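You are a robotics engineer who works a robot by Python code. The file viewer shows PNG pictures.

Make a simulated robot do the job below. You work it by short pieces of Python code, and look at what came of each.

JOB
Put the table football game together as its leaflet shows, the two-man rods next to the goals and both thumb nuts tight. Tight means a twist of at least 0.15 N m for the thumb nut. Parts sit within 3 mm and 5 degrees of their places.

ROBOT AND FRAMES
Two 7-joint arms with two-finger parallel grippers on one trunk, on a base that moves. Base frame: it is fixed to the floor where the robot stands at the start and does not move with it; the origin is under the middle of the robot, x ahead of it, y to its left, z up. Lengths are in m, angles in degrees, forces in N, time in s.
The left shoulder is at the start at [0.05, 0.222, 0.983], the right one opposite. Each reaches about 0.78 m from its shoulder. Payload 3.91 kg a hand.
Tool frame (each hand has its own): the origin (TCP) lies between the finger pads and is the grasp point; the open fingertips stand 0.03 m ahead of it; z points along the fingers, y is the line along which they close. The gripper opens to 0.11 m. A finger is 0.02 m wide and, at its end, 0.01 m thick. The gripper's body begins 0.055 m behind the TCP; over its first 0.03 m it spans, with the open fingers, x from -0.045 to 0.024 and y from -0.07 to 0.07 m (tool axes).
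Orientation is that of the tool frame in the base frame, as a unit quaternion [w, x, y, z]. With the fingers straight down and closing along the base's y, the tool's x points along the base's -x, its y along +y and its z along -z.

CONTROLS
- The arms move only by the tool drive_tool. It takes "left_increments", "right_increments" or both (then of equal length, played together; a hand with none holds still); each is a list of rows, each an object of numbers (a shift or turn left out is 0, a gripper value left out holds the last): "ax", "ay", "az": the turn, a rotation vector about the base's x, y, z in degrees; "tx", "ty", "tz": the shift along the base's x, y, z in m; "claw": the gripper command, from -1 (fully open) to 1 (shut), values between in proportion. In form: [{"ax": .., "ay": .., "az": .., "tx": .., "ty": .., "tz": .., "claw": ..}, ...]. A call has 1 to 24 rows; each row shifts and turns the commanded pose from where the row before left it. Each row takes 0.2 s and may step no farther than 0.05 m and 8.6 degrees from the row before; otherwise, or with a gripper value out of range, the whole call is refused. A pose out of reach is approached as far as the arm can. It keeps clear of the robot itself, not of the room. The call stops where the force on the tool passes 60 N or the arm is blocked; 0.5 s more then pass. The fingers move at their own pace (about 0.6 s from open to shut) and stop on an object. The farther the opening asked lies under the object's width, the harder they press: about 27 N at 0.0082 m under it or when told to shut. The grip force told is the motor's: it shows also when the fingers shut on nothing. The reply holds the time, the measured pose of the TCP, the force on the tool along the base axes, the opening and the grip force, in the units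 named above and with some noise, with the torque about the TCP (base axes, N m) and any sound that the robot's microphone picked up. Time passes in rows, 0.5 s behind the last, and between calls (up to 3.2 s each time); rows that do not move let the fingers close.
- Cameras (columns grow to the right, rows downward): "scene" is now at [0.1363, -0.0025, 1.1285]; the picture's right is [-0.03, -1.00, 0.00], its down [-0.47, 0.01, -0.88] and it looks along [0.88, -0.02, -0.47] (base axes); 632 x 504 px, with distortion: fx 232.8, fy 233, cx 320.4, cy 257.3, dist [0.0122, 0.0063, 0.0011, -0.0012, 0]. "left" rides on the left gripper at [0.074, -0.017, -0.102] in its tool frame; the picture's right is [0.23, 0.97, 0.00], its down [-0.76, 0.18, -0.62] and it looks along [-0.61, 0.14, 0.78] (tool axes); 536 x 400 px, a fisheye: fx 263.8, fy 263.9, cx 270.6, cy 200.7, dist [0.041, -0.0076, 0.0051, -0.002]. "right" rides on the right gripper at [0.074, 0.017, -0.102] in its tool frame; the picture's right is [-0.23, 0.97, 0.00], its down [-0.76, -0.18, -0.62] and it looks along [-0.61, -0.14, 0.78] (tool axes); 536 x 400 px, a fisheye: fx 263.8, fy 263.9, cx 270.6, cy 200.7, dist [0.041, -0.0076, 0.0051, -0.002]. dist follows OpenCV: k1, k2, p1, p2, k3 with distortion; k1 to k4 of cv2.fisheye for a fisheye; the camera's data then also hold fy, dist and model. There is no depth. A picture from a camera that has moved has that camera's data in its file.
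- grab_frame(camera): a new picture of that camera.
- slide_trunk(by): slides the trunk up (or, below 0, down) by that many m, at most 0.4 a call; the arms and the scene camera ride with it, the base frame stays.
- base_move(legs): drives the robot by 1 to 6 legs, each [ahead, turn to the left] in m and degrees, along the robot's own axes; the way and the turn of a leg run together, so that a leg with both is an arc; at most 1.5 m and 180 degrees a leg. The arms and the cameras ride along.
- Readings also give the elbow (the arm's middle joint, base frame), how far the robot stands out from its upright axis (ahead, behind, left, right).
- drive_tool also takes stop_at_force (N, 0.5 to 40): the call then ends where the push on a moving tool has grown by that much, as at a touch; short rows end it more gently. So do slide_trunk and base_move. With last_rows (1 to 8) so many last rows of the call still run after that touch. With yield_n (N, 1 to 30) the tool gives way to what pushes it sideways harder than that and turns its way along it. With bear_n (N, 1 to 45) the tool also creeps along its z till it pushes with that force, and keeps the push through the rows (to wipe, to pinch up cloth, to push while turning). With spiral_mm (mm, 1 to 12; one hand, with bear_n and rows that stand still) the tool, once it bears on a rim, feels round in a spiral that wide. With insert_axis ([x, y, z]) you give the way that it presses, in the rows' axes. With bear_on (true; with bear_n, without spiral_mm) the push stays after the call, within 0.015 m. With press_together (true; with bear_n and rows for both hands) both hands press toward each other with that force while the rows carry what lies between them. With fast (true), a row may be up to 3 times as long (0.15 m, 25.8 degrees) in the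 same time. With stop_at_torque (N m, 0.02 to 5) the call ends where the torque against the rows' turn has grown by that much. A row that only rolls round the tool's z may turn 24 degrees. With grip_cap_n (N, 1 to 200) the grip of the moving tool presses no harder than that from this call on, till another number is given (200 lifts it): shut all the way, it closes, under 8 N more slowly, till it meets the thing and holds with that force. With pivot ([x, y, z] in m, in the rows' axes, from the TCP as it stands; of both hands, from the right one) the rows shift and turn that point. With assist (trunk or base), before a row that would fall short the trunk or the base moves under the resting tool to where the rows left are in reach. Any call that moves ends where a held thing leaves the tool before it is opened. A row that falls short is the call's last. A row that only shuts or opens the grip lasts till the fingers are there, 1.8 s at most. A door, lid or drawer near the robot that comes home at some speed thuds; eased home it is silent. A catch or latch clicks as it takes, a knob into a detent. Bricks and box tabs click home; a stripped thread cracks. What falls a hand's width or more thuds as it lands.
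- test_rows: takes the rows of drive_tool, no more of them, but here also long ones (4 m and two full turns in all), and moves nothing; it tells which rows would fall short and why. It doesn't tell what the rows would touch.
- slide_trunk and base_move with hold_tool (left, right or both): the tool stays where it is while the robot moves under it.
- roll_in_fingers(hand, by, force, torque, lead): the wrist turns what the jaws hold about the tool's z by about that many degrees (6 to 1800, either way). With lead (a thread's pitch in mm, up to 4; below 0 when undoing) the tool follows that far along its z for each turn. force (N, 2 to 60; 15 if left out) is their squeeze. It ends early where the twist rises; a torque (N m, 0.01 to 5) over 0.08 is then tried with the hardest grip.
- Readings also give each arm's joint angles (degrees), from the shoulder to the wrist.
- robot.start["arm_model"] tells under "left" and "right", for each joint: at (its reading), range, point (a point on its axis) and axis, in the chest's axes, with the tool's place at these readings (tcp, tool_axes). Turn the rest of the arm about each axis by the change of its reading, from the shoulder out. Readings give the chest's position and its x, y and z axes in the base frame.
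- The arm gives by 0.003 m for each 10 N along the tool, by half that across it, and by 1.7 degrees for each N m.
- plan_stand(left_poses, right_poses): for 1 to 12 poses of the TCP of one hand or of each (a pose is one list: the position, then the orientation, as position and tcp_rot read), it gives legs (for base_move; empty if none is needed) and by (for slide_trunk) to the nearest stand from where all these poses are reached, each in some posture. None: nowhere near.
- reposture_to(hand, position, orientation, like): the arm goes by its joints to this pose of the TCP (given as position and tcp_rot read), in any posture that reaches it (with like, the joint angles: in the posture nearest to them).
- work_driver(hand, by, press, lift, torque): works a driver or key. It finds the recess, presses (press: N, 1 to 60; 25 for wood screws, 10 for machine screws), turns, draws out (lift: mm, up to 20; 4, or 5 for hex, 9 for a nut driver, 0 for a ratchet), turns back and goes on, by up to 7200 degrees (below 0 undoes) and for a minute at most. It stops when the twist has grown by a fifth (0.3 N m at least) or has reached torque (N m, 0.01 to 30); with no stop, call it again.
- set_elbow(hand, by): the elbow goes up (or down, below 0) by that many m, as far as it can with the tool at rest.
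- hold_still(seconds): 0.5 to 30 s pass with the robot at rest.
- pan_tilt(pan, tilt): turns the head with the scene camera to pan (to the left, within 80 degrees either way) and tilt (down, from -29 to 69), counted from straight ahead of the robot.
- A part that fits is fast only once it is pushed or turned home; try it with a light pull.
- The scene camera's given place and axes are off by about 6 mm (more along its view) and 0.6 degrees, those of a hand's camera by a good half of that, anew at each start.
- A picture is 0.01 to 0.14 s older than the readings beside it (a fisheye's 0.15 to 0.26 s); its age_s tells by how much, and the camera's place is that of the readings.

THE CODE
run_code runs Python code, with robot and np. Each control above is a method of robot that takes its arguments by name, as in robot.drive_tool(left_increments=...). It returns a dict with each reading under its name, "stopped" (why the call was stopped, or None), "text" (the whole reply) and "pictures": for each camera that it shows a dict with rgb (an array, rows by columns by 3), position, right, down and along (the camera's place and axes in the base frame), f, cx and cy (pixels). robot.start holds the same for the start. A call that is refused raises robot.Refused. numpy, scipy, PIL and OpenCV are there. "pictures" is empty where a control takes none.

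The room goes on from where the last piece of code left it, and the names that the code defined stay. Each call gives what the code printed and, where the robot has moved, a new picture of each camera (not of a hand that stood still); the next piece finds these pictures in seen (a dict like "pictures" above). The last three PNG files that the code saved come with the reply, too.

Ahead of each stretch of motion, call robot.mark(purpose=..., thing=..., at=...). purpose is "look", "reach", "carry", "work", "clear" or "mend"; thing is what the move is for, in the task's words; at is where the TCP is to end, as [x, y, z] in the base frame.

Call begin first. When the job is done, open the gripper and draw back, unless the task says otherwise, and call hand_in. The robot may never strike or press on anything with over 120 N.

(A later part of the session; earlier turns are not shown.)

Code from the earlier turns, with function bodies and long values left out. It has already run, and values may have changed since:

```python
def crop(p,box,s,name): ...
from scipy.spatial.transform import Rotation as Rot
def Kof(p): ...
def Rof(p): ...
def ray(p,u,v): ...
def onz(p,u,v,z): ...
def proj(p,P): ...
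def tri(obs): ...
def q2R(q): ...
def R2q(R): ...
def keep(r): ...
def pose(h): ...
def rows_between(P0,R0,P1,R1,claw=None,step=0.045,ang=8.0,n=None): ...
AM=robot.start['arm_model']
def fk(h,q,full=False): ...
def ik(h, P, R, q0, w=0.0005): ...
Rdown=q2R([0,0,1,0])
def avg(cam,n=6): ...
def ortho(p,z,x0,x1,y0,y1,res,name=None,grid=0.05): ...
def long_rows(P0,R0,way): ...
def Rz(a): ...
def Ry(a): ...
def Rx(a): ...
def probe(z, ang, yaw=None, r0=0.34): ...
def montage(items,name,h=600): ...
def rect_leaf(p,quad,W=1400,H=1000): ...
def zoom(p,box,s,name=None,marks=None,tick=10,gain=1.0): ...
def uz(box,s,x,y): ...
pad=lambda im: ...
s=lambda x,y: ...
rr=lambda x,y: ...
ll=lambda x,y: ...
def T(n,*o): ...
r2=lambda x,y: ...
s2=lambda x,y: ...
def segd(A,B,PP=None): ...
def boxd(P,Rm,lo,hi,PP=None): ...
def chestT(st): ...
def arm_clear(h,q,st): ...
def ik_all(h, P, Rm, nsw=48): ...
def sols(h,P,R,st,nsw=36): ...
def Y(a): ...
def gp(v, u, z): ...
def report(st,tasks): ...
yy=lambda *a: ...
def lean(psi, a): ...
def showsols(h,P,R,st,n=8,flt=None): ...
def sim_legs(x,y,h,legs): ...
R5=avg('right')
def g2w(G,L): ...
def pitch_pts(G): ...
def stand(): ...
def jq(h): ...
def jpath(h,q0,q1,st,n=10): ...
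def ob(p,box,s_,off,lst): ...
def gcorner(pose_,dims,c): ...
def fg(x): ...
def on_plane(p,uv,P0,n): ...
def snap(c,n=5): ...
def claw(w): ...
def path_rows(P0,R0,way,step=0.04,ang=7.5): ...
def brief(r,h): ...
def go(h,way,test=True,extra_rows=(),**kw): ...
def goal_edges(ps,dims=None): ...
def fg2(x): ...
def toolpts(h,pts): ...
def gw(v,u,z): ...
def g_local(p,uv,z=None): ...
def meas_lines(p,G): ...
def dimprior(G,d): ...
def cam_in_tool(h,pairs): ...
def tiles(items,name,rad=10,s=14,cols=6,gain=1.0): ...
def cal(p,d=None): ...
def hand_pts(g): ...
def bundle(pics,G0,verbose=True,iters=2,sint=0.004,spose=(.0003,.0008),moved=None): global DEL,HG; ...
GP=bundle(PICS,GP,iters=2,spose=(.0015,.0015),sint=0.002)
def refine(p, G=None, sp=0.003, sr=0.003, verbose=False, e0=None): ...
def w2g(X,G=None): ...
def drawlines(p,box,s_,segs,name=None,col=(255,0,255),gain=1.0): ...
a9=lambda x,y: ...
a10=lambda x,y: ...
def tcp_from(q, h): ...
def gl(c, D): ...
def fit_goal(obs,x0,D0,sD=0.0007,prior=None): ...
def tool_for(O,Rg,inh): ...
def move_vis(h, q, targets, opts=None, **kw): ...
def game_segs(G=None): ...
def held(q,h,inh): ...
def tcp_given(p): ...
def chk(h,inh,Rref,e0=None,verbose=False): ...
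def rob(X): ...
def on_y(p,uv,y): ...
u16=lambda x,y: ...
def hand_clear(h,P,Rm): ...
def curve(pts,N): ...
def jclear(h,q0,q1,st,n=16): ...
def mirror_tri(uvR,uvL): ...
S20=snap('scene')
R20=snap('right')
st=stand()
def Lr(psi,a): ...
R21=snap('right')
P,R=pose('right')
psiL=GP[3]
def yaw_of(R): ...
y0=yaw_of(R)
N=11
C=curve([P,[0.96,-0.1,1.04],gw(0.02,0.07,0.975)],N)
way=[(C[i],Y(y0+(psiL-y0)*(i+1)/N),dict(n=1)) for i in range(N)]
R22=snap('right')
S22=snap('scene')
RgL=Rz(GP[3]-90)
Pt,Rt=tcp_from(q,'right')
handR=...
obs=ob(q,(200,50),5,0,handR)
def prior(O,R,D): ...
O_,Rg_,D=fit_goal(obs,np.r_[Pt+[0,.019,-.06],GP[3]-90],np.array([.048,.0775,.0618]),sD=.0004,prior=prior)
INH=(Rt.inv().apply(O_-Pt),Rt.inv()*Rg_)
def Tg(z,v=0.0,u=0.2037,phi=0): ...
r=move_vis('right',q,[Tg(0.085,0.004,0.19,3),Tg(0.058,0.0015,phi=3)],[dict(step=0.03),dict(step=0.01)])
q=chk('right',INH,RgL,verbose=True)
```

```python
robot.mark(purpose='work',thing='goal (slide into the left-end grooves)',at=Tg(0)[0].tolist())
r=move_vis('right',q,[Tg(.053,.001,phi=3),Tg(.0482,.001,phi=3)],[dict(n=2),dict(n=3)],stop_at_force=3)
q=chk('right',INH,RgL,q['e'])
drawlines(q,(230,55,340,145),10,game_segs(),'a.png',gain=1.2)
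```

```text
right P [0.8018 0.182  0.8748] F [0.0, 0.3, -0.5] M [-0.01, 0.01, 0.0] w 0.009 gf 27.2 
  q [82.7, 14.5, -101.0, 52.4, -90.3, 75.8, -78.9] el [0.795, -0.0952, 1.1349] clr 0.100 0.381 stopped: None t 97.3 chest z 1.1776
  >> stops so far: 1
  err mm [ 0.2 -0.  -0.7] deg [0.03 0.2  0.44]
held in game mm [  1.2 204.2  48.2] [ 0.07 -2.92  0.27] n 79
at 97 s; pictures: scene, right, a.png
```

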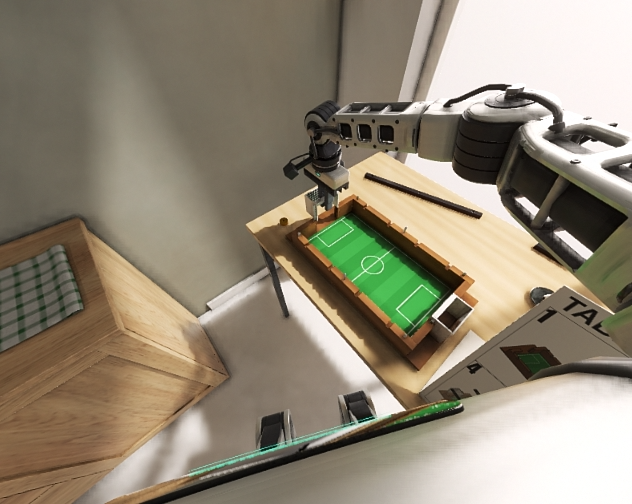

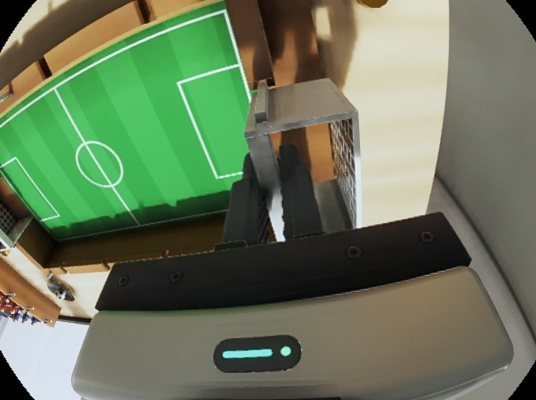

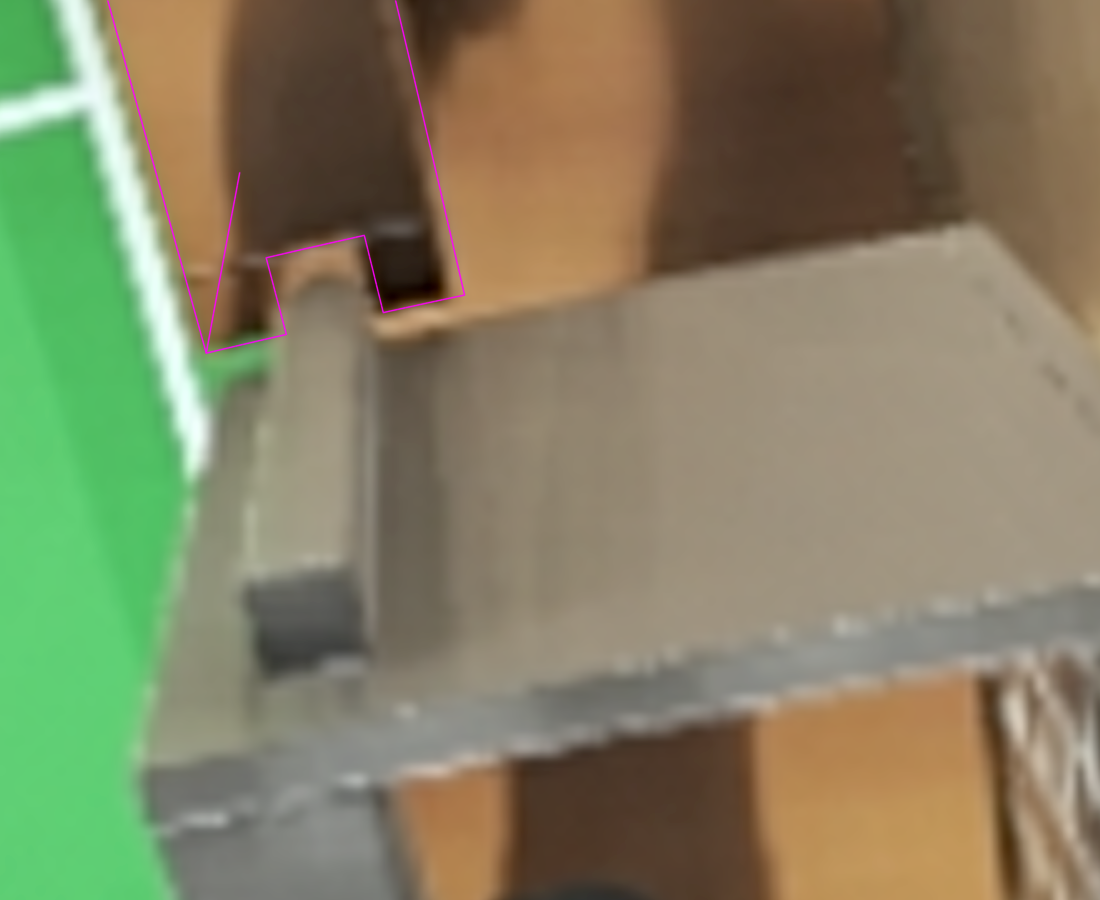

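```python
r=move_vis('right',q,[Tg(.0478,-.001,phi=2.8),Tg(.0435,-.001,phi=2.6),Tg(.038,-.0006,phi=0.3),Tg(.005,-.0004),Tg(-.004,-.0004)],[dict(n=2),dict(n=4),dict(n=4),dict(n=8),dict(n=5)],stop_at_force=3)
q=chk('right',INH,RgL,q['e'])
drawlines(q,(215,40,375,160),7,game_segs(),'a.png',gain=1.1)
```

```text
right P [0.8027 0.1837 0.8272] F [-0.7, -0.3, 0.4] M [0.0, -0.03, 0.02] w 0.009 gf 27.2 
  q [76.9, 11.7, -100.4, 43.9, -89.5, 71.7, -84.1] el [0.779, -0.0942, 1.1056] clr 0.090 0.382 stopped: stopped in row 23 (right hand): the force on the tool changed by as much as was asked; the commanded pose now lies on the row's line, as far along as the tool got t 102.5 chest z 1.1775
  >> stops so far: 1
  >> stopped in row 23 (right hand): the force on the tool changed by as much as was asked; the commanded pose now lies on the row's line, as far along as the tool got
  err mm [-0.3  2.3  4.3] deg [-0.01 -0.4  -0.3 ]
held in game mm [ -0.  203.4  -1. ] [-0.1  -0.29 -0.06] n 67
at 103 s; pictures: scene, right, a.png
```

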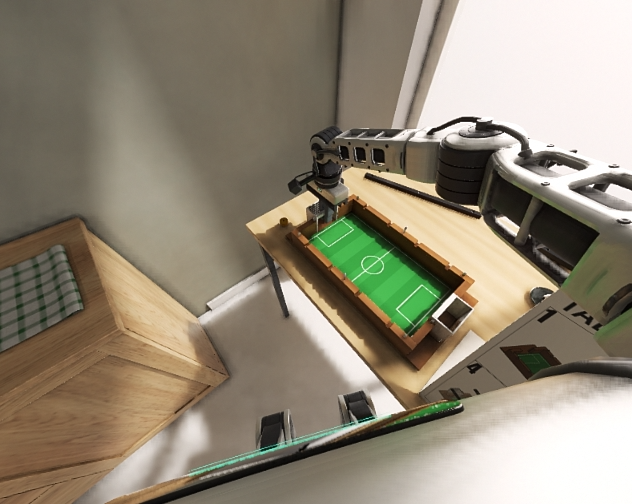

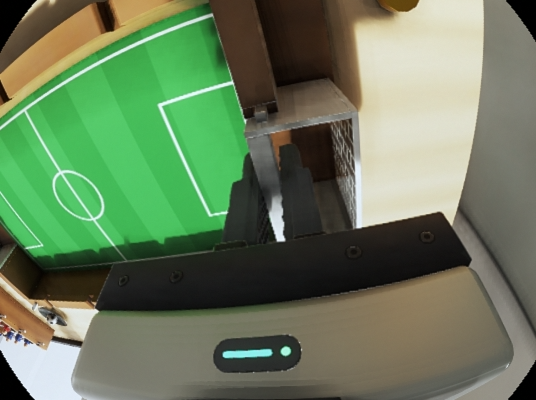

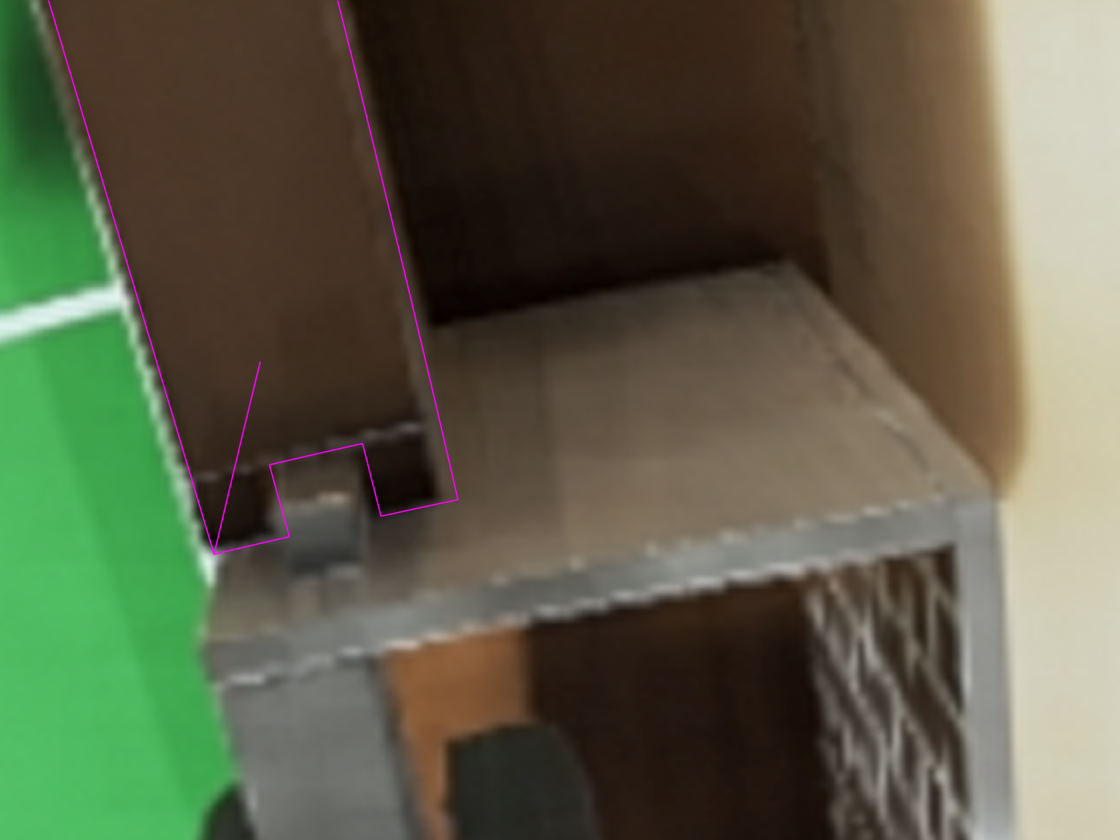

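```python
zoom(R20,(150,0,420,200),5.4,'a.png')
zoom(S20,(470,210,632,310),9,'b.png')
zoom(R5,(230,110,400,230),8.5,'c.png')
```

```text
at 103 s; pictures: a.png, b.png, c.png
```

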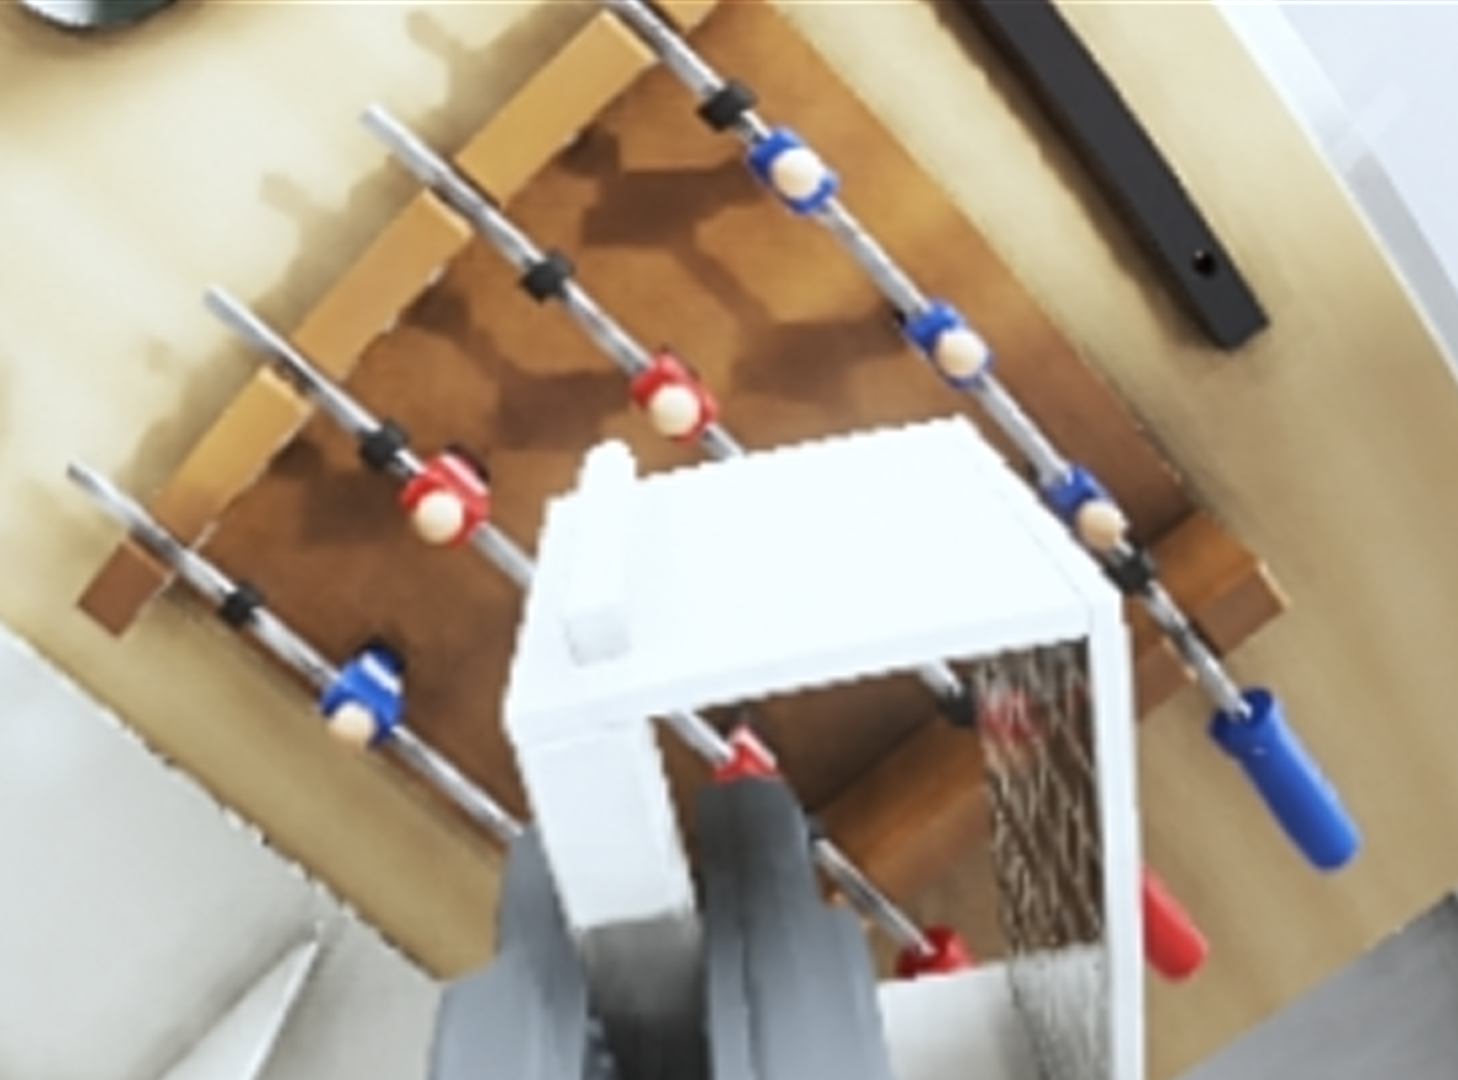

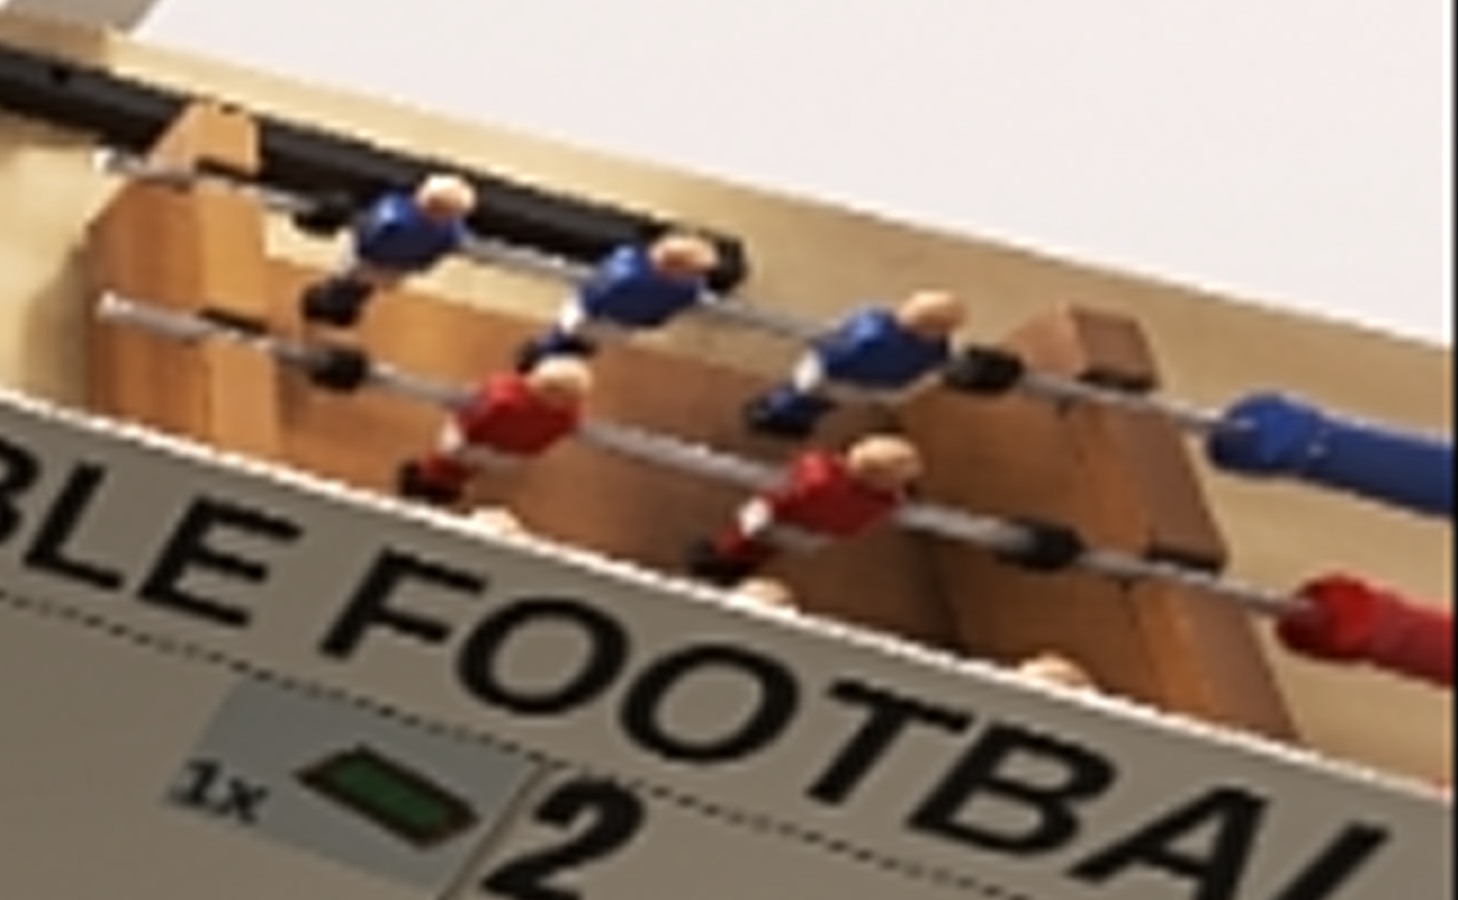

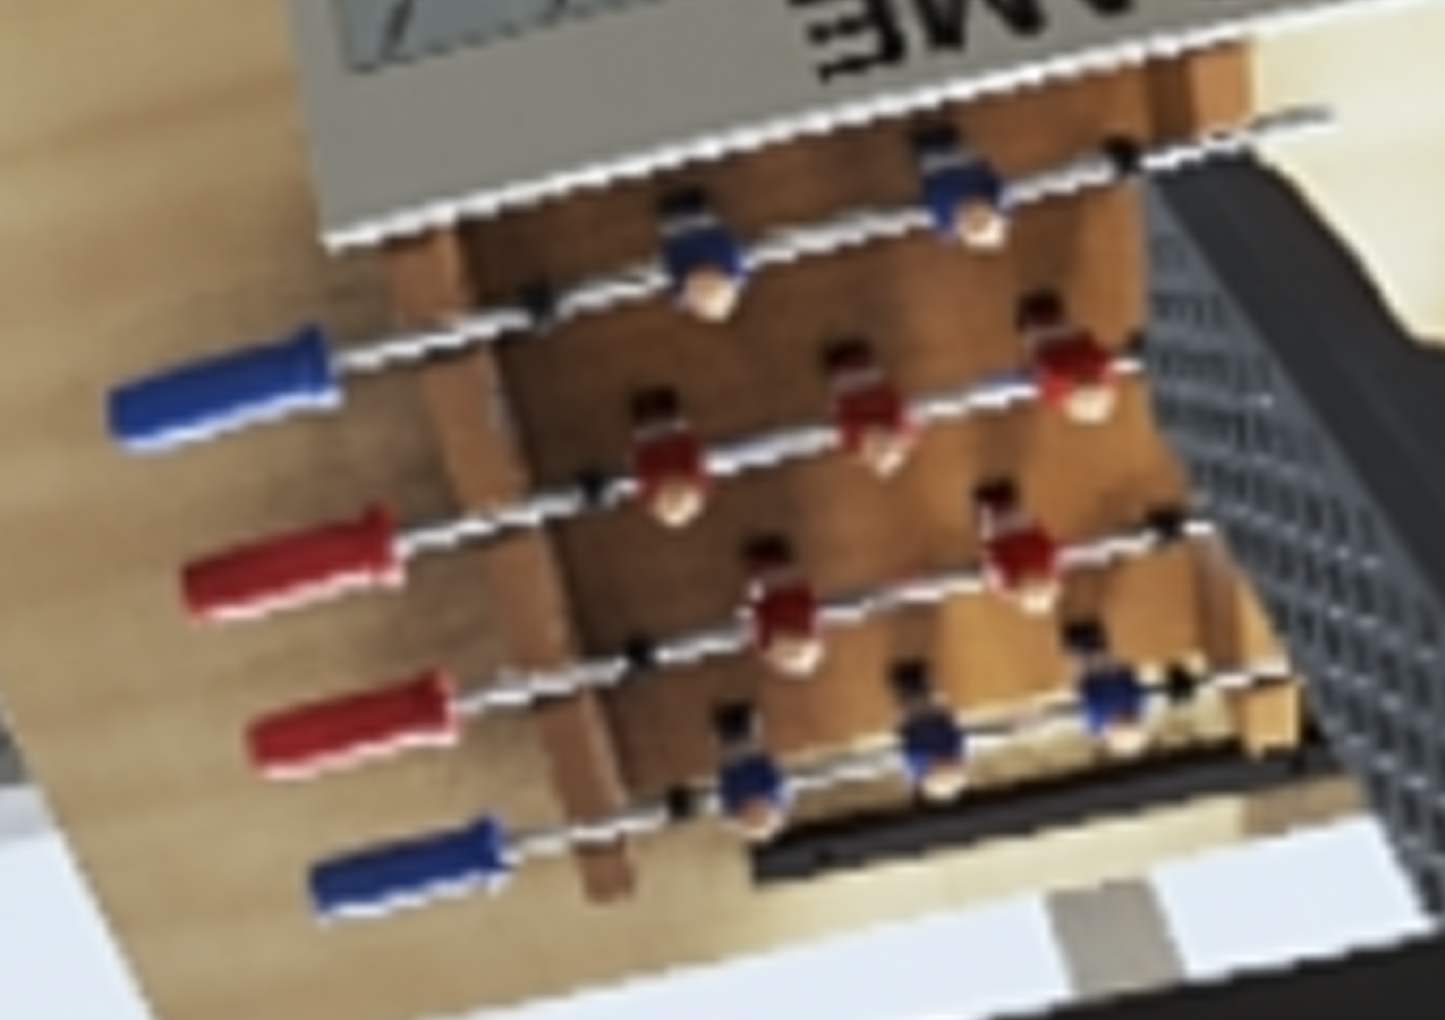

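```python
A_=lambda x,y:(cal(R20),*uz((150,0),5.4,x,y));B_=lambda x,y:(cal(S20),*uz((470,210),9,x,y));C_=lambda x,y:(cal(R5),*uz((230,110),8.5,x,y))
K={}
for n,o in [('B3 c1',[A_(727,106),B_(325,213),C_(1180,684)]),('B3 c2',[A_(1130,570),B_(982,368),C_(680,803)]),('B3 h1',[A_(797,175),B_(445,195),C_(1125,735)]),('B3 h2',[A_(960,352),B_(680,256),C_(942,778)]),('B3 h3',[A_(1100,525),B_(930,312),C_(757,818)]),
 ('B3 hs',[A_(1243,715),B_(1235,432),C_(500,855)]),('B3 he',[A_(1338,852),C_(315,890)]),('B3 foot',[B_(332,305),C_(1083,637)]),
 ('R2 tip',[A_(368,114),B_(102,303)]),('R2 c1',[A_(547,277),B_(337,367),C_(1165,523)]),('R2 c2',[A_(960,707),B_(1040,545),C_(638,653)]),('R2 h1',[A_(675,410),B_(558,378),C_(1035,595)]),('R2 h2',[B_(885,457),C_(793,655)]),
 ('R3 c1',[A_(383,445),C_(1140,362)]),('R3 h1',[A_(440,517),C_(1088,402)]),('B2 tip',[A_(72,470),C_(1332,112)]),('B2 c1',[A_(238,606),C_(1122,157)]),('B2 h1',[A_(352,727),C_(982,228)]),
 ('railB hole',[A_(1205,263),C_(823,858)]),('rail corner',[A_(1268,322),C_(757,885)])]:
    K[n],e=tri(o);print(n,K[n],w2g(K[n]),np.array(e).ravel())
for n,uv in [('B2 c2',(540,305)),('R3 c2',(592,487))]: K[n]=onz(*C_(*uv),0.8075);print(n,K[n])
print('nut2',onz(cal(R20),140.5,74.5,0.768),onz(cal(R21),197,173.5,0.768))
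```

```text
B3 c1 [ 1.0336 -0.5278  0.8105] [ 0.3092 -0.495   0.0407] [ 0.   0.9 -0.5 -0.2 -0.1  0.1]
B3 c2 [ 1.0175 -0.6867  0.8107] [ 0.3109 -0.6548  0.041 ] [-0.1  0.7 -0.8  0.  -0.   0.3]
B3 h1 [ 1.0319 -0.5497  0.8264] [ 0.31   -0.517   0.0567] [ 0.3  0.5 -0.2 -0.1  0.1 -0.1]
B3 h2 [ 1.0265 -0.6074  0.825 ] [ 0.311  -0.5749  0.0552] [ 0.1  0.7 -0.5 -0.4 -0.1 -0.1]
B3 h3 [ 1.0203 -0.6648  0.8251] [ 0.3112 -0.6326  0.0554] [-0.1  0.5 -0.5 -0.  -0.1  0.2]
B3 hs [ 1.0139 -0.7451  0.8095] [ 0.3138 -0.7132  0.0397] [ 0.2  0.   0.1 -0.4 -0.1 -0.5]
B3 he [ 1.0074 -0.8056  0.8088] [ 0.3141 -0.774   0.0391] [-0.4 -0.2 -0.1  0.2]
B3 foot [ 1.0295 -0.5498  0.7782] [ 0.3076 -0.5173  0.0084] [ 0. -0. -0. -0.]
R2 tip [ 0.9801 -0.4623  0.8109] [ 0.2488 -0.4358  0.0412] [ 0.1  0.3 -0.2 -0.1]
R2 c1 [ 0.9737 -0.5217  0.81  ] [ 0.249  -0.4957  0.0403] [-0.   0.7 -0.5 -0.1 -0.1  0.2]
R2 c2 [ 0.9572 -0.6809  0.8113] [ 0.2503 -0.6557  0.0416] [ 0.   0.6 -0.7 -0.2 -0.1  0.1]
R2 h1 [ 0.9704 -0.5656  0.826 ] [ 0.2506 -0.5396  0.0563] [ 0.3  0.4 -0.2 -0.3 -0.  -0.3]
R2 h2 [ 0.9625 -0.6375  0.8276] [ 0.2508 -0.6119  0.0578] [ 0.  -0.3 -0.1 -0.2]
R3 c1 [ 0.9158 -0.5168  0.8125] [ 0.1909 -0.4972  0.0428] [ 1.2  0.6  0.7 -0.3]
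R3 h1 [ 0.9135 -0.5375  0.8274] [ 0.1909 -0.518   0.0576] [ 0.2  0.1  0.1 -0.1]
B2 tip [ 0.8608 -0.4506  0.8121] [ 0.1289 -0.4375  0.0424] [ 0.2  0.1  0.2 -0.1]
B2 c1 [ 0.8547 -0.5092  0.8108] [ 0.1294 -0.4965  0.0411] [ 0.4  0.2  0.3 -0.1]
B2 h1 [ 0.8523 -0.5529  0.828 ] [ 0.1319 -0.5401  0.0583] [ 0.3  0.1  0.2 -0.1]
railB hole [ 1.0978 -0.6539  0.7649] [ 0.387  -0.6132 -0.0049] [-0.1 -0.1 -0.1  0.1]
rail corner [ 1.0999 -0.6791  0.7659] [ 0.392  -0.638  -0.0038] [-0.5 -0.2 -0.2  0.2]
B2 c2 [ 0.8418 -0.669   0.8075]
R3 c2 [ 0.9006 -0.675   0.8075]
nut2 [ 0.8375 -0.3979  0.768 ] [ 0.8371 -0.3965  0.768 ]
at 103 s; pictures: none, as the robot has not moved
```

```python
def jac(h,q):
    m=AM[h];Rm=np.eye(3);t=np.zeros(3);ax=[];pts=[]
    for i in range(7):
        a=np.array(m['axis'][i]);a/=np.linalg.norm(a);pt=np.array(m['point'][i]);pts.append(Rm@pt+t);ax.append(Rm@a)
        Ri=Rot.from_rotvec(a*np.radians(q[i]-m['at'][i])).as_matrix();t=Rm@(pt-Ri@pt)+t;Rm=Rm@Ri
    P=Rm@np.array(m['tcp'])+t;Ra=Rm@np.array(m['tool_axes']).T
    return P,Ra,np.array([np.r_[np.cross(ax[i],P-pts[i]),ax[i]] for i in range(7)]).T
def simrows(h,q0,rows,st,k=0.0,sub=3):
    c,Rc=chestT(st);q=np.array(q0,float);P,Ra,_=jac(h,q);R=Rot.from_matrix(Ra);out=[];rg=np.array(AM[h]['range']);mid=rg.mean(1);half=(rg[:,1]-rg[:,0])/2
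    for row in rows:
        d=Rc.T@[row.get(a,0) for a in('tx','ty','tz')];w=Rc.T@[row.get(a,0) for a in('ax','ay','az')]
        for s_ in range(sub):
            P=P+d/sub;R=Rot.from_rotvec(w/sub,degrees=True)*R
            for it in range(3):
                p,ra,J=jac(h,q);e=np.r_[P-p,Rot.from_matrix(R.as_matrix()@ra.T).as_rotvec()*0.3];J[3:]*=0.3
                Ji=J.T@np.linalg.inv(J@J.T+1e-5*np.eye(6));dq=Ji@e
                if it==0 and k: dq=dq-(np.eye(7)-Ji@J)@(k*((q-mid)/half)**3)
                q=np.clip(q+np.degrees(dq),rg[:,0],rg[:,1])
        out.append(q.copy())
    return out
st=stand()
def testsim(h,q0,q1,st):
    c,Rc=chestT(st);P0,R0=fk(h,q0);P1,R1=fk(h,q1)
    rows=rows_between(c+Rc@P0,Rot.from_matrix(Rc@R0),c+Rc@P1,Rot.from_matrix(Rc@R1),n=10)
    print(np.array(q1),[simrows(h,q0,rows,st,k)[-1].round(0) for k in(0,0.02)])
testsim('right',[112.8,94.2,-95.3,86.5,-92.6,106.9,-33.1],[95.0,41.2,-99.5,92.0,-86.6,83.7,-67.5],st)
testsim('right',[95.0,41.2,-99.5,92.0,-86.6,83.7,-67.5],[83.7,14.8,-100.8,53.3,-90.0,76.8,-78.4],st)
testsim('right',[126.4,97.5,-104.1,86.7,-96.2,111.7,-36.6],[111.5,96.6,-118.7,101.8,-93.7,83.4,-19.0],st)
testsim('right',[111.5,96.6,-118.7,101.8,-93.7,83.4,-19.0],[100.7,89.8,-126.8,98.4,-93.8,64.1,-15.5],st)
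testsim('right',[100.5,89.6,-126.8,97.8,-93.4,64.0,-16.1],[112.9,94.1,-95.7,86.3,-92.5,107.1,-33.1],st)
testsim('left',[77.5,12.0,-103.6,46.4,62.3,-50.9,62.0],[84.1,54.8,-88.2,82.7,115.6,-70.2,-63.4],st)
testsim('left',[84.1,54.8,-88.2,82.7,115.6,-70.2,-63.4],[83.0,40.1,-93.2,100.3,111.7,-97.4,-115.4],st)
```

```text
[ 95.   41.2 -99.5  92.  -86.6  83.7 -67.5] [array([  96.,   41., -102.,   92.,  -86.,   83.,  -68.]), array([ 94.,  41., -98.,  92., -87.,  85., -67.])]
[  83.7   14.8 -100.8   53.3  -90.    76.8  -78.4] [array([  84.,   15., -101.,   53.,  -90.,   77.,  -78.]), array([  84.,   15., -101.,   53.,  -90.,   77.,  -78.])]
[ 111.5   96.6 -118.7  101.8  -93.7   83.4  -19. ] [array([ 116.,   97., -123.,  102.,  -94.,   84.,  -19.]), array([ 104.,   96., -112.,  102.,  -93.,   82.,  -19.])]
[ 100.7   89.8 -126.8   98.4  -93.8   64.1  -15.5] [array([ 103.,   90., -129.,   98.,  -94.,   64.,  -15.]), array([  92.,   90., -119.,   98.,  -94.,   64.,  -16.])]
[112.9  94.1 -95.7  86.3 -92.5 107.1 -33.1] [array([ 119.,   94., -101.,   86.,  -93.,  108.,  -33.]), array([109.,  94., -92.,  86., -92., 107., -33.])]
[ 84.1  54.8 -88.2  82.7 115.6 -70.2 -63.4] [array([ 85.,  55., -89.,  83., 116., -70., -64.]), array([ 81.,  55., -84.,  83., 114., -72., -63.])]
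[  83.    40.1  -93.2  100.3  111.7  -97.4 -115.4] [array([  82.,   40.,  -92.,  100.,  111.,  -98., -115.]), array([  80.,   40.,  -89.,  100.,  110., -100., -114.])]
at 103 s; pictures: none, as the robot has not moved
```

```python
def slerp_list(R0,R1,N,t0=0,t1=1,rv=None):
    rv=(R1*R0.inv()).as_rotvec() if rv is None else rv
    return [Rot.from_rotvec(rv*np.clip(((i+1)/N-t0)/(t1-t0),0,1))*R0 for i in range(N)]
def flow(P0,R0,pts,R1,step=0.042,ang=8.0,t0=0,t1=1,**o):
    pts=[np.array(P0)]+[np.array(x) for x in pts];Ln=sum(np.linalg.norm(pts[i+1]-pts[i]) for i in range(len(pts)-1))
    N=max(int(np.ceil(Ln/step)),int(np.ceil((R1*R0.inv()).magnitude()*57.3/ang/(t1-t0))),1)
    C=curve(pts,N);Rs=slerp_list(R0,R1,N,t0,t1)
    return [(C[i],Rs[i],dict(n=1,**o)) for i in range(N)]
def simway(h,q0,P0,R0,way,st,rod=None,verbose=False,k=0.008):
    rows=path_rows(P0,R0,way);qs=simrows(h,q0,rows,st,k);rg=np.array(AM[h]['range']);c,Rc=chestT(st)
    cl=np.array([arm_clear(h,q,st)[:2] for q in qs]);m=np.array([np.minimum(q-rg[:,0],rg[:,1]-q) for q in qs])
    dq=np.abs(np.diff(np.vstack([q0]+qs),axis=0)).max()
    rc=9
    if rod is not None:
        for q in qs:
            P,Ra=fk(h,q);P=c+Rc@P;Ra=Rc@Ra;rc=min(rc,segd(P+Ra@rod[0],P+Ra@rod[1])-0.012)
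    Pe=c+Rc@fk(h,qs[-1])[0]
    print('rows %d arm %.3f@%d hand %.3f rod %.3f jm %.0f(j%d) dq %.0f err %.3f end'%(len(rows),cl[:,0].min(),cl[:,0].argmin(),cl[:,1].min(),rc,m.min(),m.min(0).argmin()+1,dq,np.linalg.norm(Pe-way[-1][0])),qs[-1].round())
    if verbose:
        for q,x in zip(qs,cl): print('   ',q.round(),x.round(3))
    return qs[-1]
ZR=0.8105
def Rrod(psi,tilt):  # tilt about the tool's x axis (the rod's axis)
    return Rz(psi)*Rx(tilt)*Rdown
RODS={'B3':dict(v=.310,u=.045,s=-.029,psi=GP[3]-90,tilt=0),'R2':dict(v=.250,u=.135,s=-.005,psi=GP[3]+90,tilt=0),'R3':dict(v=.190,u=-.045,s=-.029,psi=GP[3]+90,tilt=0),'B2':dict(v=.130,u=-.135,s=-.005,psi=GP[3]-90,tilt=0)}
def rodposes(n,hov=0.0,up=0.014):
    d=RODS[n];Rp=Rrod(d['psi'],d['tilt']);Rq=Rrod(GP[3],d['tilt']);sv=1 if n[0]=='R' else -1
    Pp=gw(d['v'],-.575+d['s'],ZR)-Rp.apply([0,0,up]);Pq=gw(sv*d['s'],d['u'],GP[2]+0.042)-Rq.apply([0,0,up])
    seg=[Rp.inv().apply(gw(d['v'],-.575+e,ZR)-Pp) for e in(.14,-.2)]
    return Pp,Rp,Pq,Rq,seg
def to_rack(P0,R0,n):
    Pp,Rp,Pq,Rq,seg=rodposes(n);g0=w2g(P0);pre=Pp-Rp.apply([0,0,0.10])
    return flow(P0,R0,[gw(.12,min(g0[1],0.1)-0.06,.975),gw(.24,-.33,1.0),pre],Rp),[(Pp,Rp,dict(step=.025))]
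def to_game(n):
    Pp,Rp,Pq,Rq,seg=rodposes(n);up=Pp+[0,0,0.075];hov=Pq+[0,0,0.07]
    return [(up,Rp,dict(step=.025))]+flow(up,Rp,[gw(max(.22,RODS[n]['v']-.04),-.40,.975),gw(.2,-.22,1.0),gw(.09,(RODS[n]['u']-.10)/2+0.02,.97),hov],Rq,t0=.3),[(Pq,Rq,dict(step=.02))]
def simall(order,st):
    P0,R0=pose('right');q=jq('right');w=[(P0+[0,0,.05],R0,dict(n=2))];q=simway('right',q,P0,R0,w,st);P0=w[-1][0]
    for n in order:
        print(n);seg=rodposes(n)[4]
        for i,w in enumerate([*to_rack(P0,R0,n),*to_game(n)]):
            q=simway('right',q,P0,R0,w,st,rod=seg if i>1 else None);P0,R0=w[-1][:2]
        w=[(P0-R0.apply([0,0,.05]),R0,dict(n=2))];q=simway('right',q,P0,R0,w,st);P0=w[-1][0]
simall(['B3','R2','R3','B2'],st)
```

```text
rows 2 arm 0.093@0 hand 0.381 rod 9.000 jm 37(j2) dq 4 err 0.004 end [ 82.  15. -99.  51. -89.  76. -81.]
B3
rows 22 arm 0.073@21 hand 0.148 rod 9.000 jm 19(j6) dq 14 err 0.004 end [ 101.  116. -105.   46.  -90.   83.  -97.]
rows 4 arm 0.035@3 hand 0.252 rod 9.000 jm 9(j3) dq 10 err 0.004 end [ 127.  113. -138.   32.  -86.   72. -104.]
rows 22 arm 0.047@0 hand 0.135 rod 0.178 jm 19(j3) dq 13 err 0.004 end [ 81.  46. -94.  95. -97.  80. -68.]
rows 4 arm 0.053@3 hand 0.241 rod 0.289 jm 37(j6) dq 2 err 0.004 end [  74.   43.  -97.   89. -102.   72.  -69.]
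rows 2 arm 0.061@0 hand 0.241 rod 9.000 jm 38(j6) dq 3 err 0.004 end [ 79.  46. -95.  94. -99.  77. -68.]
R2
rows 18 arm 0.079@17 hand 0.132 rod 9.000 jm 0(j7) dq 12 err 0.004 end [  94.  131. -102.   75.  -90.   80. -172.]
rows 4 arm 0.035@3 hand 0.136 rod 9.000 jm 0(j7) dq 6 err 0.004 end [ 105.  127. -123.   66.  -90.   67. -172.]
rows 23 arm 0.047@0 hand 0.127 rod 0.024 jm 1(j7) dq 13 err 0.004 end [  77.   27.  -87.   74. -100.   84.   23.]
rows 4 arm 0.054@3 hand 0.343 rod 0.241 jm 33(j6) dq 2 err 0.004 end [  71.   25.  -90.   67. -103.   76.   20.]
rows 2 arm 0.060@0 hand 0.343 rod 9.000 jm 33(j6) dq 3 err 0.004 end [  76.   27.  -88.   72. -100.   82.   22.]
R3
rows 21 arm 0.070@0 hand 0.081 rod 9.000 jm 2(j7) dq 11 err 0.004 end [  88.  142. -102.   86.  -88.   77. -170.]
rows 4 arm 0.020@3 hand 0.077 rod 9.000 jm 1(j7) dq 5 err 0.004 end [  99.  138. -120.   78.  -92.   65. -171.]
rows 21 arm 0.036@0 hand 0.077 rod 0.040 jm 1(j7) dq 15 err 0.004 end [  69.   57.  -84.  121. -106.   85.   41.]
rows 4 arm 0.040@3 hand 0.162 rod 0.045 jm 24(j4) dq 2 err 0.004 end [  62.   54.  -89.  115. -115.   77.   40.]
rows 2 arm 0.047@0 hand 0.162 rod 9.000 jm 24(j4) dq 3 err 0.004 end [  67.   56.  -86.  120. -109.   83.   41.]
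B2
rows 18 arm 0.066@0 hand 0.098 rod 9.000 jm 0(j2) dq 6 err 0.025 end [  78.  147. -105.  103.  -84.   67.   16.]
rows 4 arm 0.023@3 hand 0.099 rod 9.000 jm 2(j2) dq 5 err 0.025 end [  87.  140. -124.   95.  -90.   55.   17.]
rows 20 arm 0.038@0 hand 0.097 rod 0.012 jm 2(j2) dq 7 err 0.025 end [  61.   74.  -79.  127. -106.   82.   27.]
rows 4 arm 0.024@3 hand 0.098 rod 0.079 jm 18(j4) dq 2 err 0.025 end [  53.   70.  -84.  120. -115.   73.   27.]
rows 2 arm 0.032@0 hand 0.098 rod 9.000 jm 18(j4) dq 3 err 0.025 end [  58.   73.  -81.  126. -109.   79.   27.]
at 103 s; pictures: none, as the robot has not moved
```

```python
for n in RODS: RODS[n]['psi']=GP[3]-90
def rodposes(n,up=0.014):
    d=RODS[n];red=n[0]=='R';Rp=Rz(d['psi'])*Ry(-d.get('lean',0))*Rrod(0,d['tilt']);Rq=Rz(-90 if red else 90)*Rp;sv=1 if red else -1
    Pp=gw(d['v'],-.575+d['s'],ZR)-Rp.apply([0,0,up]);Pq=gw(sv*d['s'],d['u'],GP[2]+0.042)-Rq.apply([0,0,up])
    seg=[Rp.inv().apply(gw(d['v'],-.575+e,ZR)-Pp) for e in(.14,-.2)]
    return Pp,Rp,Pq,Rq,seg
def swivel(h,q,deg):
    q=np.array(q,float)
    for i in range(abs(int(deg))):
        P0,R0,J=jac(h,q);n=np.linalg.svd(J)[2][-1];e0=fk(h,q,True)[2][3]
        e1=fk(h,q+n*0.5,True)[2][3];n=n*np.sign((e1-e0)[2])*np.sign(deg);q=q+n*1.4
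        for it in range(2):
            p,ra,J=jac(h,q);q=q+np.degrees(np.linalg.pinv(J)@np.r_[P0-p,Rot.from_matrix(R0@ra.T).as_rotvec()])
    return q
def simall(order,st,sw=0,dz=0):
    P0,R0=pose('right');q=jq('right');w=[(P0+[0,0,.05],R0,dict(n=2))];q=simway('right',q,P0,R0,w,st);P0=w[-1][0]+[0,0,dz]
    st=(*st[:3],st[3]+dz);e0=fk('right',q,True)[2][3][2];q=swivel('right',q,sw);print('elbow up',fk('right',q,True)[2][3][2]-e0,q.round())
    for n in order:
        print(n);seg=rodposes(n)[4]
        for i,w in enumerate([*to_rack(P0,R0,n),*to_game(n)]):
            q=simway('right',q,P0,R0,w,st,rod=seg if i>1 else None);P0,R0=w[-1][:2]
        w=[(P0-R0.apply([0,0,.05]),R0,dict(n=2))];q=simrows('right',q,path_rows(P0,R0,w),st,.008)[-1];P0=w[-1][0]
print(Rrod(GP[3],20).apply([0,0,-1]))
RODS['B2']['tilt']=-15
simall(['B3','R2','R3','B2'],st,sw=25,dz=0.035)
```

```text
[-0.0381 -0.3399  0.9397]
rows 2 arm 0.093@0 hand 0.381 rod 9.000 jm 37(j2) dq 4 err 0.004 end [ 82.  15. -99.  51. -89.  76. -81.]
elbow up 0.040418294051373066 [  92.   11. -123.   51.  -67.   66.  -83.]
B3
rows 21 arm 0.050@16 hand 0.148 rod 9.000 jm 12(j3) dq 16 err 0.004 end [ 123.  118. -109.   43. -108.   86.  -99.]
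rows 4 arm 0.045@2 hand 0.252 rod 9.000 jm 9(j3) dq 13 err 0.004 end [ 154.  115. -138.   17. -109.   73. -112.]
rows 22 arm 0.046@0 hand 0.135 rod 0.178 jm 18(j3) dq 15 err 0.004 end [  92.   42. -117.   93.  -90.   64.  -67.]
rows 4 arm 0.108@3 hand 0.241 rod 0.289 jm 29(j3) dq 2 err 0.004 end [  83.   38. -118.   85.  -93.   57.  -68.]
R2
rows 18 arm 0.076@17 hand 0.152 rod 9.000 jm 16(j2) dq 8 err 0.004 end [ 106.  131. -107.   72.  -98.   82.  -85.]
rows 4 arm 0.031@3 hand 0.192 rod 9.000 jm 16(j2) dq 5 err 0.004 end [ 118.  129. -127.   61.  -99.   69.  -89.]
rows 23 arm 0.043@0 hand 0.139 rod 0.043 jm 16(j2) dq 13 err 0.004 end [  83.   26. -104.   71.  -91.   72.  109.]
rows 4 arm 0.097@3 hand 0.330 rod 0.378 jm 42(j3) dq 3 err 0.004 end [  75.   21. -105.   62.  -93.   66.  106.]
R3
rows 21 arm 0.086@20 hand 0.131 rod 9.000 jm 6(j2) dq 11 err 0.004 end [  94.  141. -108.   84.  -92.   75.  -84.]
rows 4 arm 0.026@3 hand 0.132 rod 9.000 jm 6(j2) dq 5 err 0.004 end [ 106.  138. -125.   73.  -95.   64.  -87.]
rows 21 arm 0.042@0 hand 0.132 rod 0.041 jm 7(j2) dq 16 err 0.004 end [  74.   56.  -98.  119. -108.   76.  128.]
rows 4 arm 0.061@3 hand 0.150 rod 0.198 jm 27(j4) dq 2 err 0.004 end [  67.   52. -101.  111. -116.   68.  128.]
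B2
rows 18 arm 0.096@0 hand 0.121 rod 9.000 jm 13(j2) dq 13 err 0.004 end [  84.  134. -112.   83.  -80.   79.  -82.]
rows 5 arm 0.048@4 hand 0.121 rod 9.000 jm 13(j2) dq 4 err 0.004 end [  94.  132. -132.   79.  -82.   66.  -82.]
rows 20 arm 0.063@0 hand 0.080 rod 0.108 jm 11(j2) dq 7 err 0.004 end [  68.   66.  -93.  121. -103.   88.  -60.]
rows 4 arm 0.043@3 hand 0.081 rod 0.109 jm 25(j4) dq 2 err 0.004 end [  61.   61.  -97.  113. -110.   80.  -61.]
at 103 s; pictures: none, as the robot has not moved
```

```python
def evalrod(n,q,P0,R0,st):
    seg=rodposes(n)[4];res=[];rg=np.array(AM['right']['range'])
    for i,w in enumerate([*to_rack(P0,R0,n),*to_game(n)]):
        qs=simrows('right',q,path_rows(P0,R0,w),st,.008,sub=1);P0,R0=w[-1][:2];q=qs[-1]
        cl=np.array([arm_clear('right',x,st)[:2] for x in qs[::-2]]);m=np.array([np.minimum(x-rg[:,0],rg[:,1]-x) for x in qs])
        res.append((cl.min(),m.min(),m.min(0).argmin()+1))
    return ' '.join('%.3f/%d(j%d)'%x for x in res)
st2=(*st[:3],1.215);P0=pose('right')[0]+[0,0,.085];R0=pose('right')[1];q0=np.array([85,14,-106,51,-82,73,-81.])
for n in RODS:
    for tilt,ln in [(0,0),(0,20),(-15,0),(-15,20),(-25,20)]:
        if n=='B3' and tilt<0: continue
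        RODS[n].update(tilt=tilt,lean=ln);print(n,tilt,ln,evalrod(n,q0,P0,R0,st2))
```

```text
B3 0 0 0.084/22(j6) 0.047/5(j3) 0.070/13(j3) 0.096/37(j3)
B3 0 20 0.088/13(j6) 0.060/0(j3) 0.084/8(j3) 0.099/32(j3)
R2 0 0 0.074/13(j2) 0.027/14(j2) 0.039/13(j2) 0.110/35(j3)
R2 0 20 0.076/12(j6) 0.041/13(j3) 0.052/10(j6) 0.102/36(j3)
R2 -15 0 0.101/15(j6) 0.058/1(j3) 0.073/10(j3) 0.095/37(j3)
R2 -15 20 0.106/8(j6) 0.083/0(j3) 0.093/9(j6) 0.097/38(j3)
R2 -25 20 0.121/0(j3) 0.103/0(j3) 0.109/0(j3) 0.082/42(j3)
R3 0 0 0.064/1(j2) 0.002/2(j2) 0.018/2(j2) 0.091/26(j3)
R3 0 20 0.061/6(j2) 0.010/6(j2) 0.025/5(j2) 0.097/23(j3)
R3 -15 0 0.088/15(j6) 0.034/17(j2) 0.048/14(j2) 0.050/17(j4)
R3 -15 20 0.087/7(j6) 0.044/12(j3) 0.056/7(j6) 0.064/21(j3)
R3 -25 20 0.106/4(j6) 0.072/0(j3) 0.062/6(j6) 0.039/23(j4)
B2 0 0 0.076/0(j2) 0.012/0(j2) 0.045/0(j2) 0.072/25(j4)
B2 0 20 0.055/0(j2) -0.006/0(j2) 0.030/0(j2) 0.028/10(j4)
B2 -15 0 0.075/7(j2) 0.011/5(j2) 0.043/3(j2) 0.063/24(j4)
B2 -15 20 0.072/7(j6) 0.019/10(j2) 0.048/7(j6) 0.060/19(j4)
B2 -25 20 0.090/4(j6) 0.042/10(j3) 0.067/4(j6) 0.075/21(j6)
at 103 s; pictures: none, as the robot has not moved
```

```python
for n in RODS: RODS[n].update(tilt=0,lean=0)
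RODS['B2']['tilt']=-12
def simall2(order,st,q,P0,R0,sws):
    for n,sw in zip(order,sws):
        print(n);seg=rodposes(n)[4]
        for i,w in enumerate([*to_rack(P0,R0,n),*to_game(n)]):
            q=simway('right',q,P0,R0,w,st,rod=seg if i>1 else None);P0,R0=w[-1][:2]
            if i==0 and sw: e0=fk('right',q,True)[2][3][2];q=swivel('right',q,sw);print('   elbow up %.3f'%(fk('right',q,True)[2][3][2]-e0),q.round())
        w=[(P0-R0.apply([0,0,.05]),R0,dict(n=2))];q=simrows('right',q,path_rows(P0,R0,w),st,.008)[-1];P0=w[-1][0]
q0=np.array([82,15,-99,51,-89,76,-81.])
simall2(['R2','B3','R3','B2'],(*st[:3],1.2),q0,pose('right')[0]+[0,0,.072],R0,[70,0,0,0])
```

```text
R2
rows 21 arm 0.090@20 hand 0.156 rod 9.000 jm 17(j2) dq 9 err 0.003 end [  96.  130. -106.   74.  -91.   77.  -83.]
   elbow up 0.128 [  34.  119. -105.   74.  -29.   45. -105.]
rows 4 arm 0.135@3 hand 0.190 rod 9.000 jm 21(j3) dq 7 err 0.003 end [  46.  104. -126.   64.  -17.   37. -112.]
rows 23 arm 0.146@0 hand 0.139 rod 0.041 jm 0(j1) dq 16 err 0.141 end [-66. 147.  44.  78. -64.  54. 106.]
rows 4 arm 0.165@3 hand 0.315 rod 0.388 jm 0(j1) dq 3 err 0.200 end [-66. 147.  37.  76. -61.  42. 105.]
B3
rows 21 arm 0.150@13 hand 0.313 rod 9.000 jm 0(j1) dq 230 err 0.975 end [ -66.  -23. -147.    2. -164. -115.  172.]
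rows 4 arm -0.055@2 hand 0.229 rod 9.000 jm 0(j3) dq 89 err 0.943 end [ -36.  -12. -147.   55. -164.  -97.  160.]
rows 22 arm 0.128@12 hand 0.389 rod 0.286 jm 0(j1) dq 328 err 0.927 end [ -66.  -23. -147.    2. -164. -115.  172.]
rows 4 arm 0.181@3 hand 0.411 rod 0.429 jm 0(j1) dq 37 err 0.890 end [ -42.  -14. -147.   39. -158. -102.  167.]
R3
rows 19 arm 0.021@10 hand 0.140 rod 9.000 jm 0(j1) dq 296 err 0.544 end [ 170.  -23.   -2.  144.   56.  115. -172.]
rows 4 arm 0.183@0 hand 0.218 rod 9.000 jm 0(j1) dq 5 err 0.550 end [ 170.  -23.   -6.  144.   38.   94. -172.]
rows 21 arm 0.181@11 hand 0.241 rod 0.156 jm 0(j1) dq 254 err 0.829 end [ -66.  -23. -147.    2. -164. -115.  172.]
rows 4 arm 0.181@3 hand 0.411 rod 0.429 jm 0(j1) dq 37 err 0.793 end [ -42.  -14. -147.   39. -158. -102.  167.]
B2
rows 18 arm 0.003@8 hand 0.174 rod 9.000 jm 0(j1) dq 171 err 0.668 end [ -61.   23.  -51.   91. -147.   56.  172.]
rows 4 arm 0.113@0 hand 0.169 rod 9.000 jm 3(j7) dq 10 err 0.668 end [ -47.   10.  -52.   58. -136.   48.  157.]
rows 20 arm -0.059@17 hand -0.008 rod 0.012 jm 0(j1) dq 325 err 0.553 end [170. 147.  26.  62.  -7. 115.  12.]
rows 4 arm -0.054@3 hand -0.037 rod 0.096 jm 0(j2) dq 28 err 0.635 end [151. 147.  40.   9. -11. 115.  13.]
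at 103 s; pictures: none, as the robot has not moved
```

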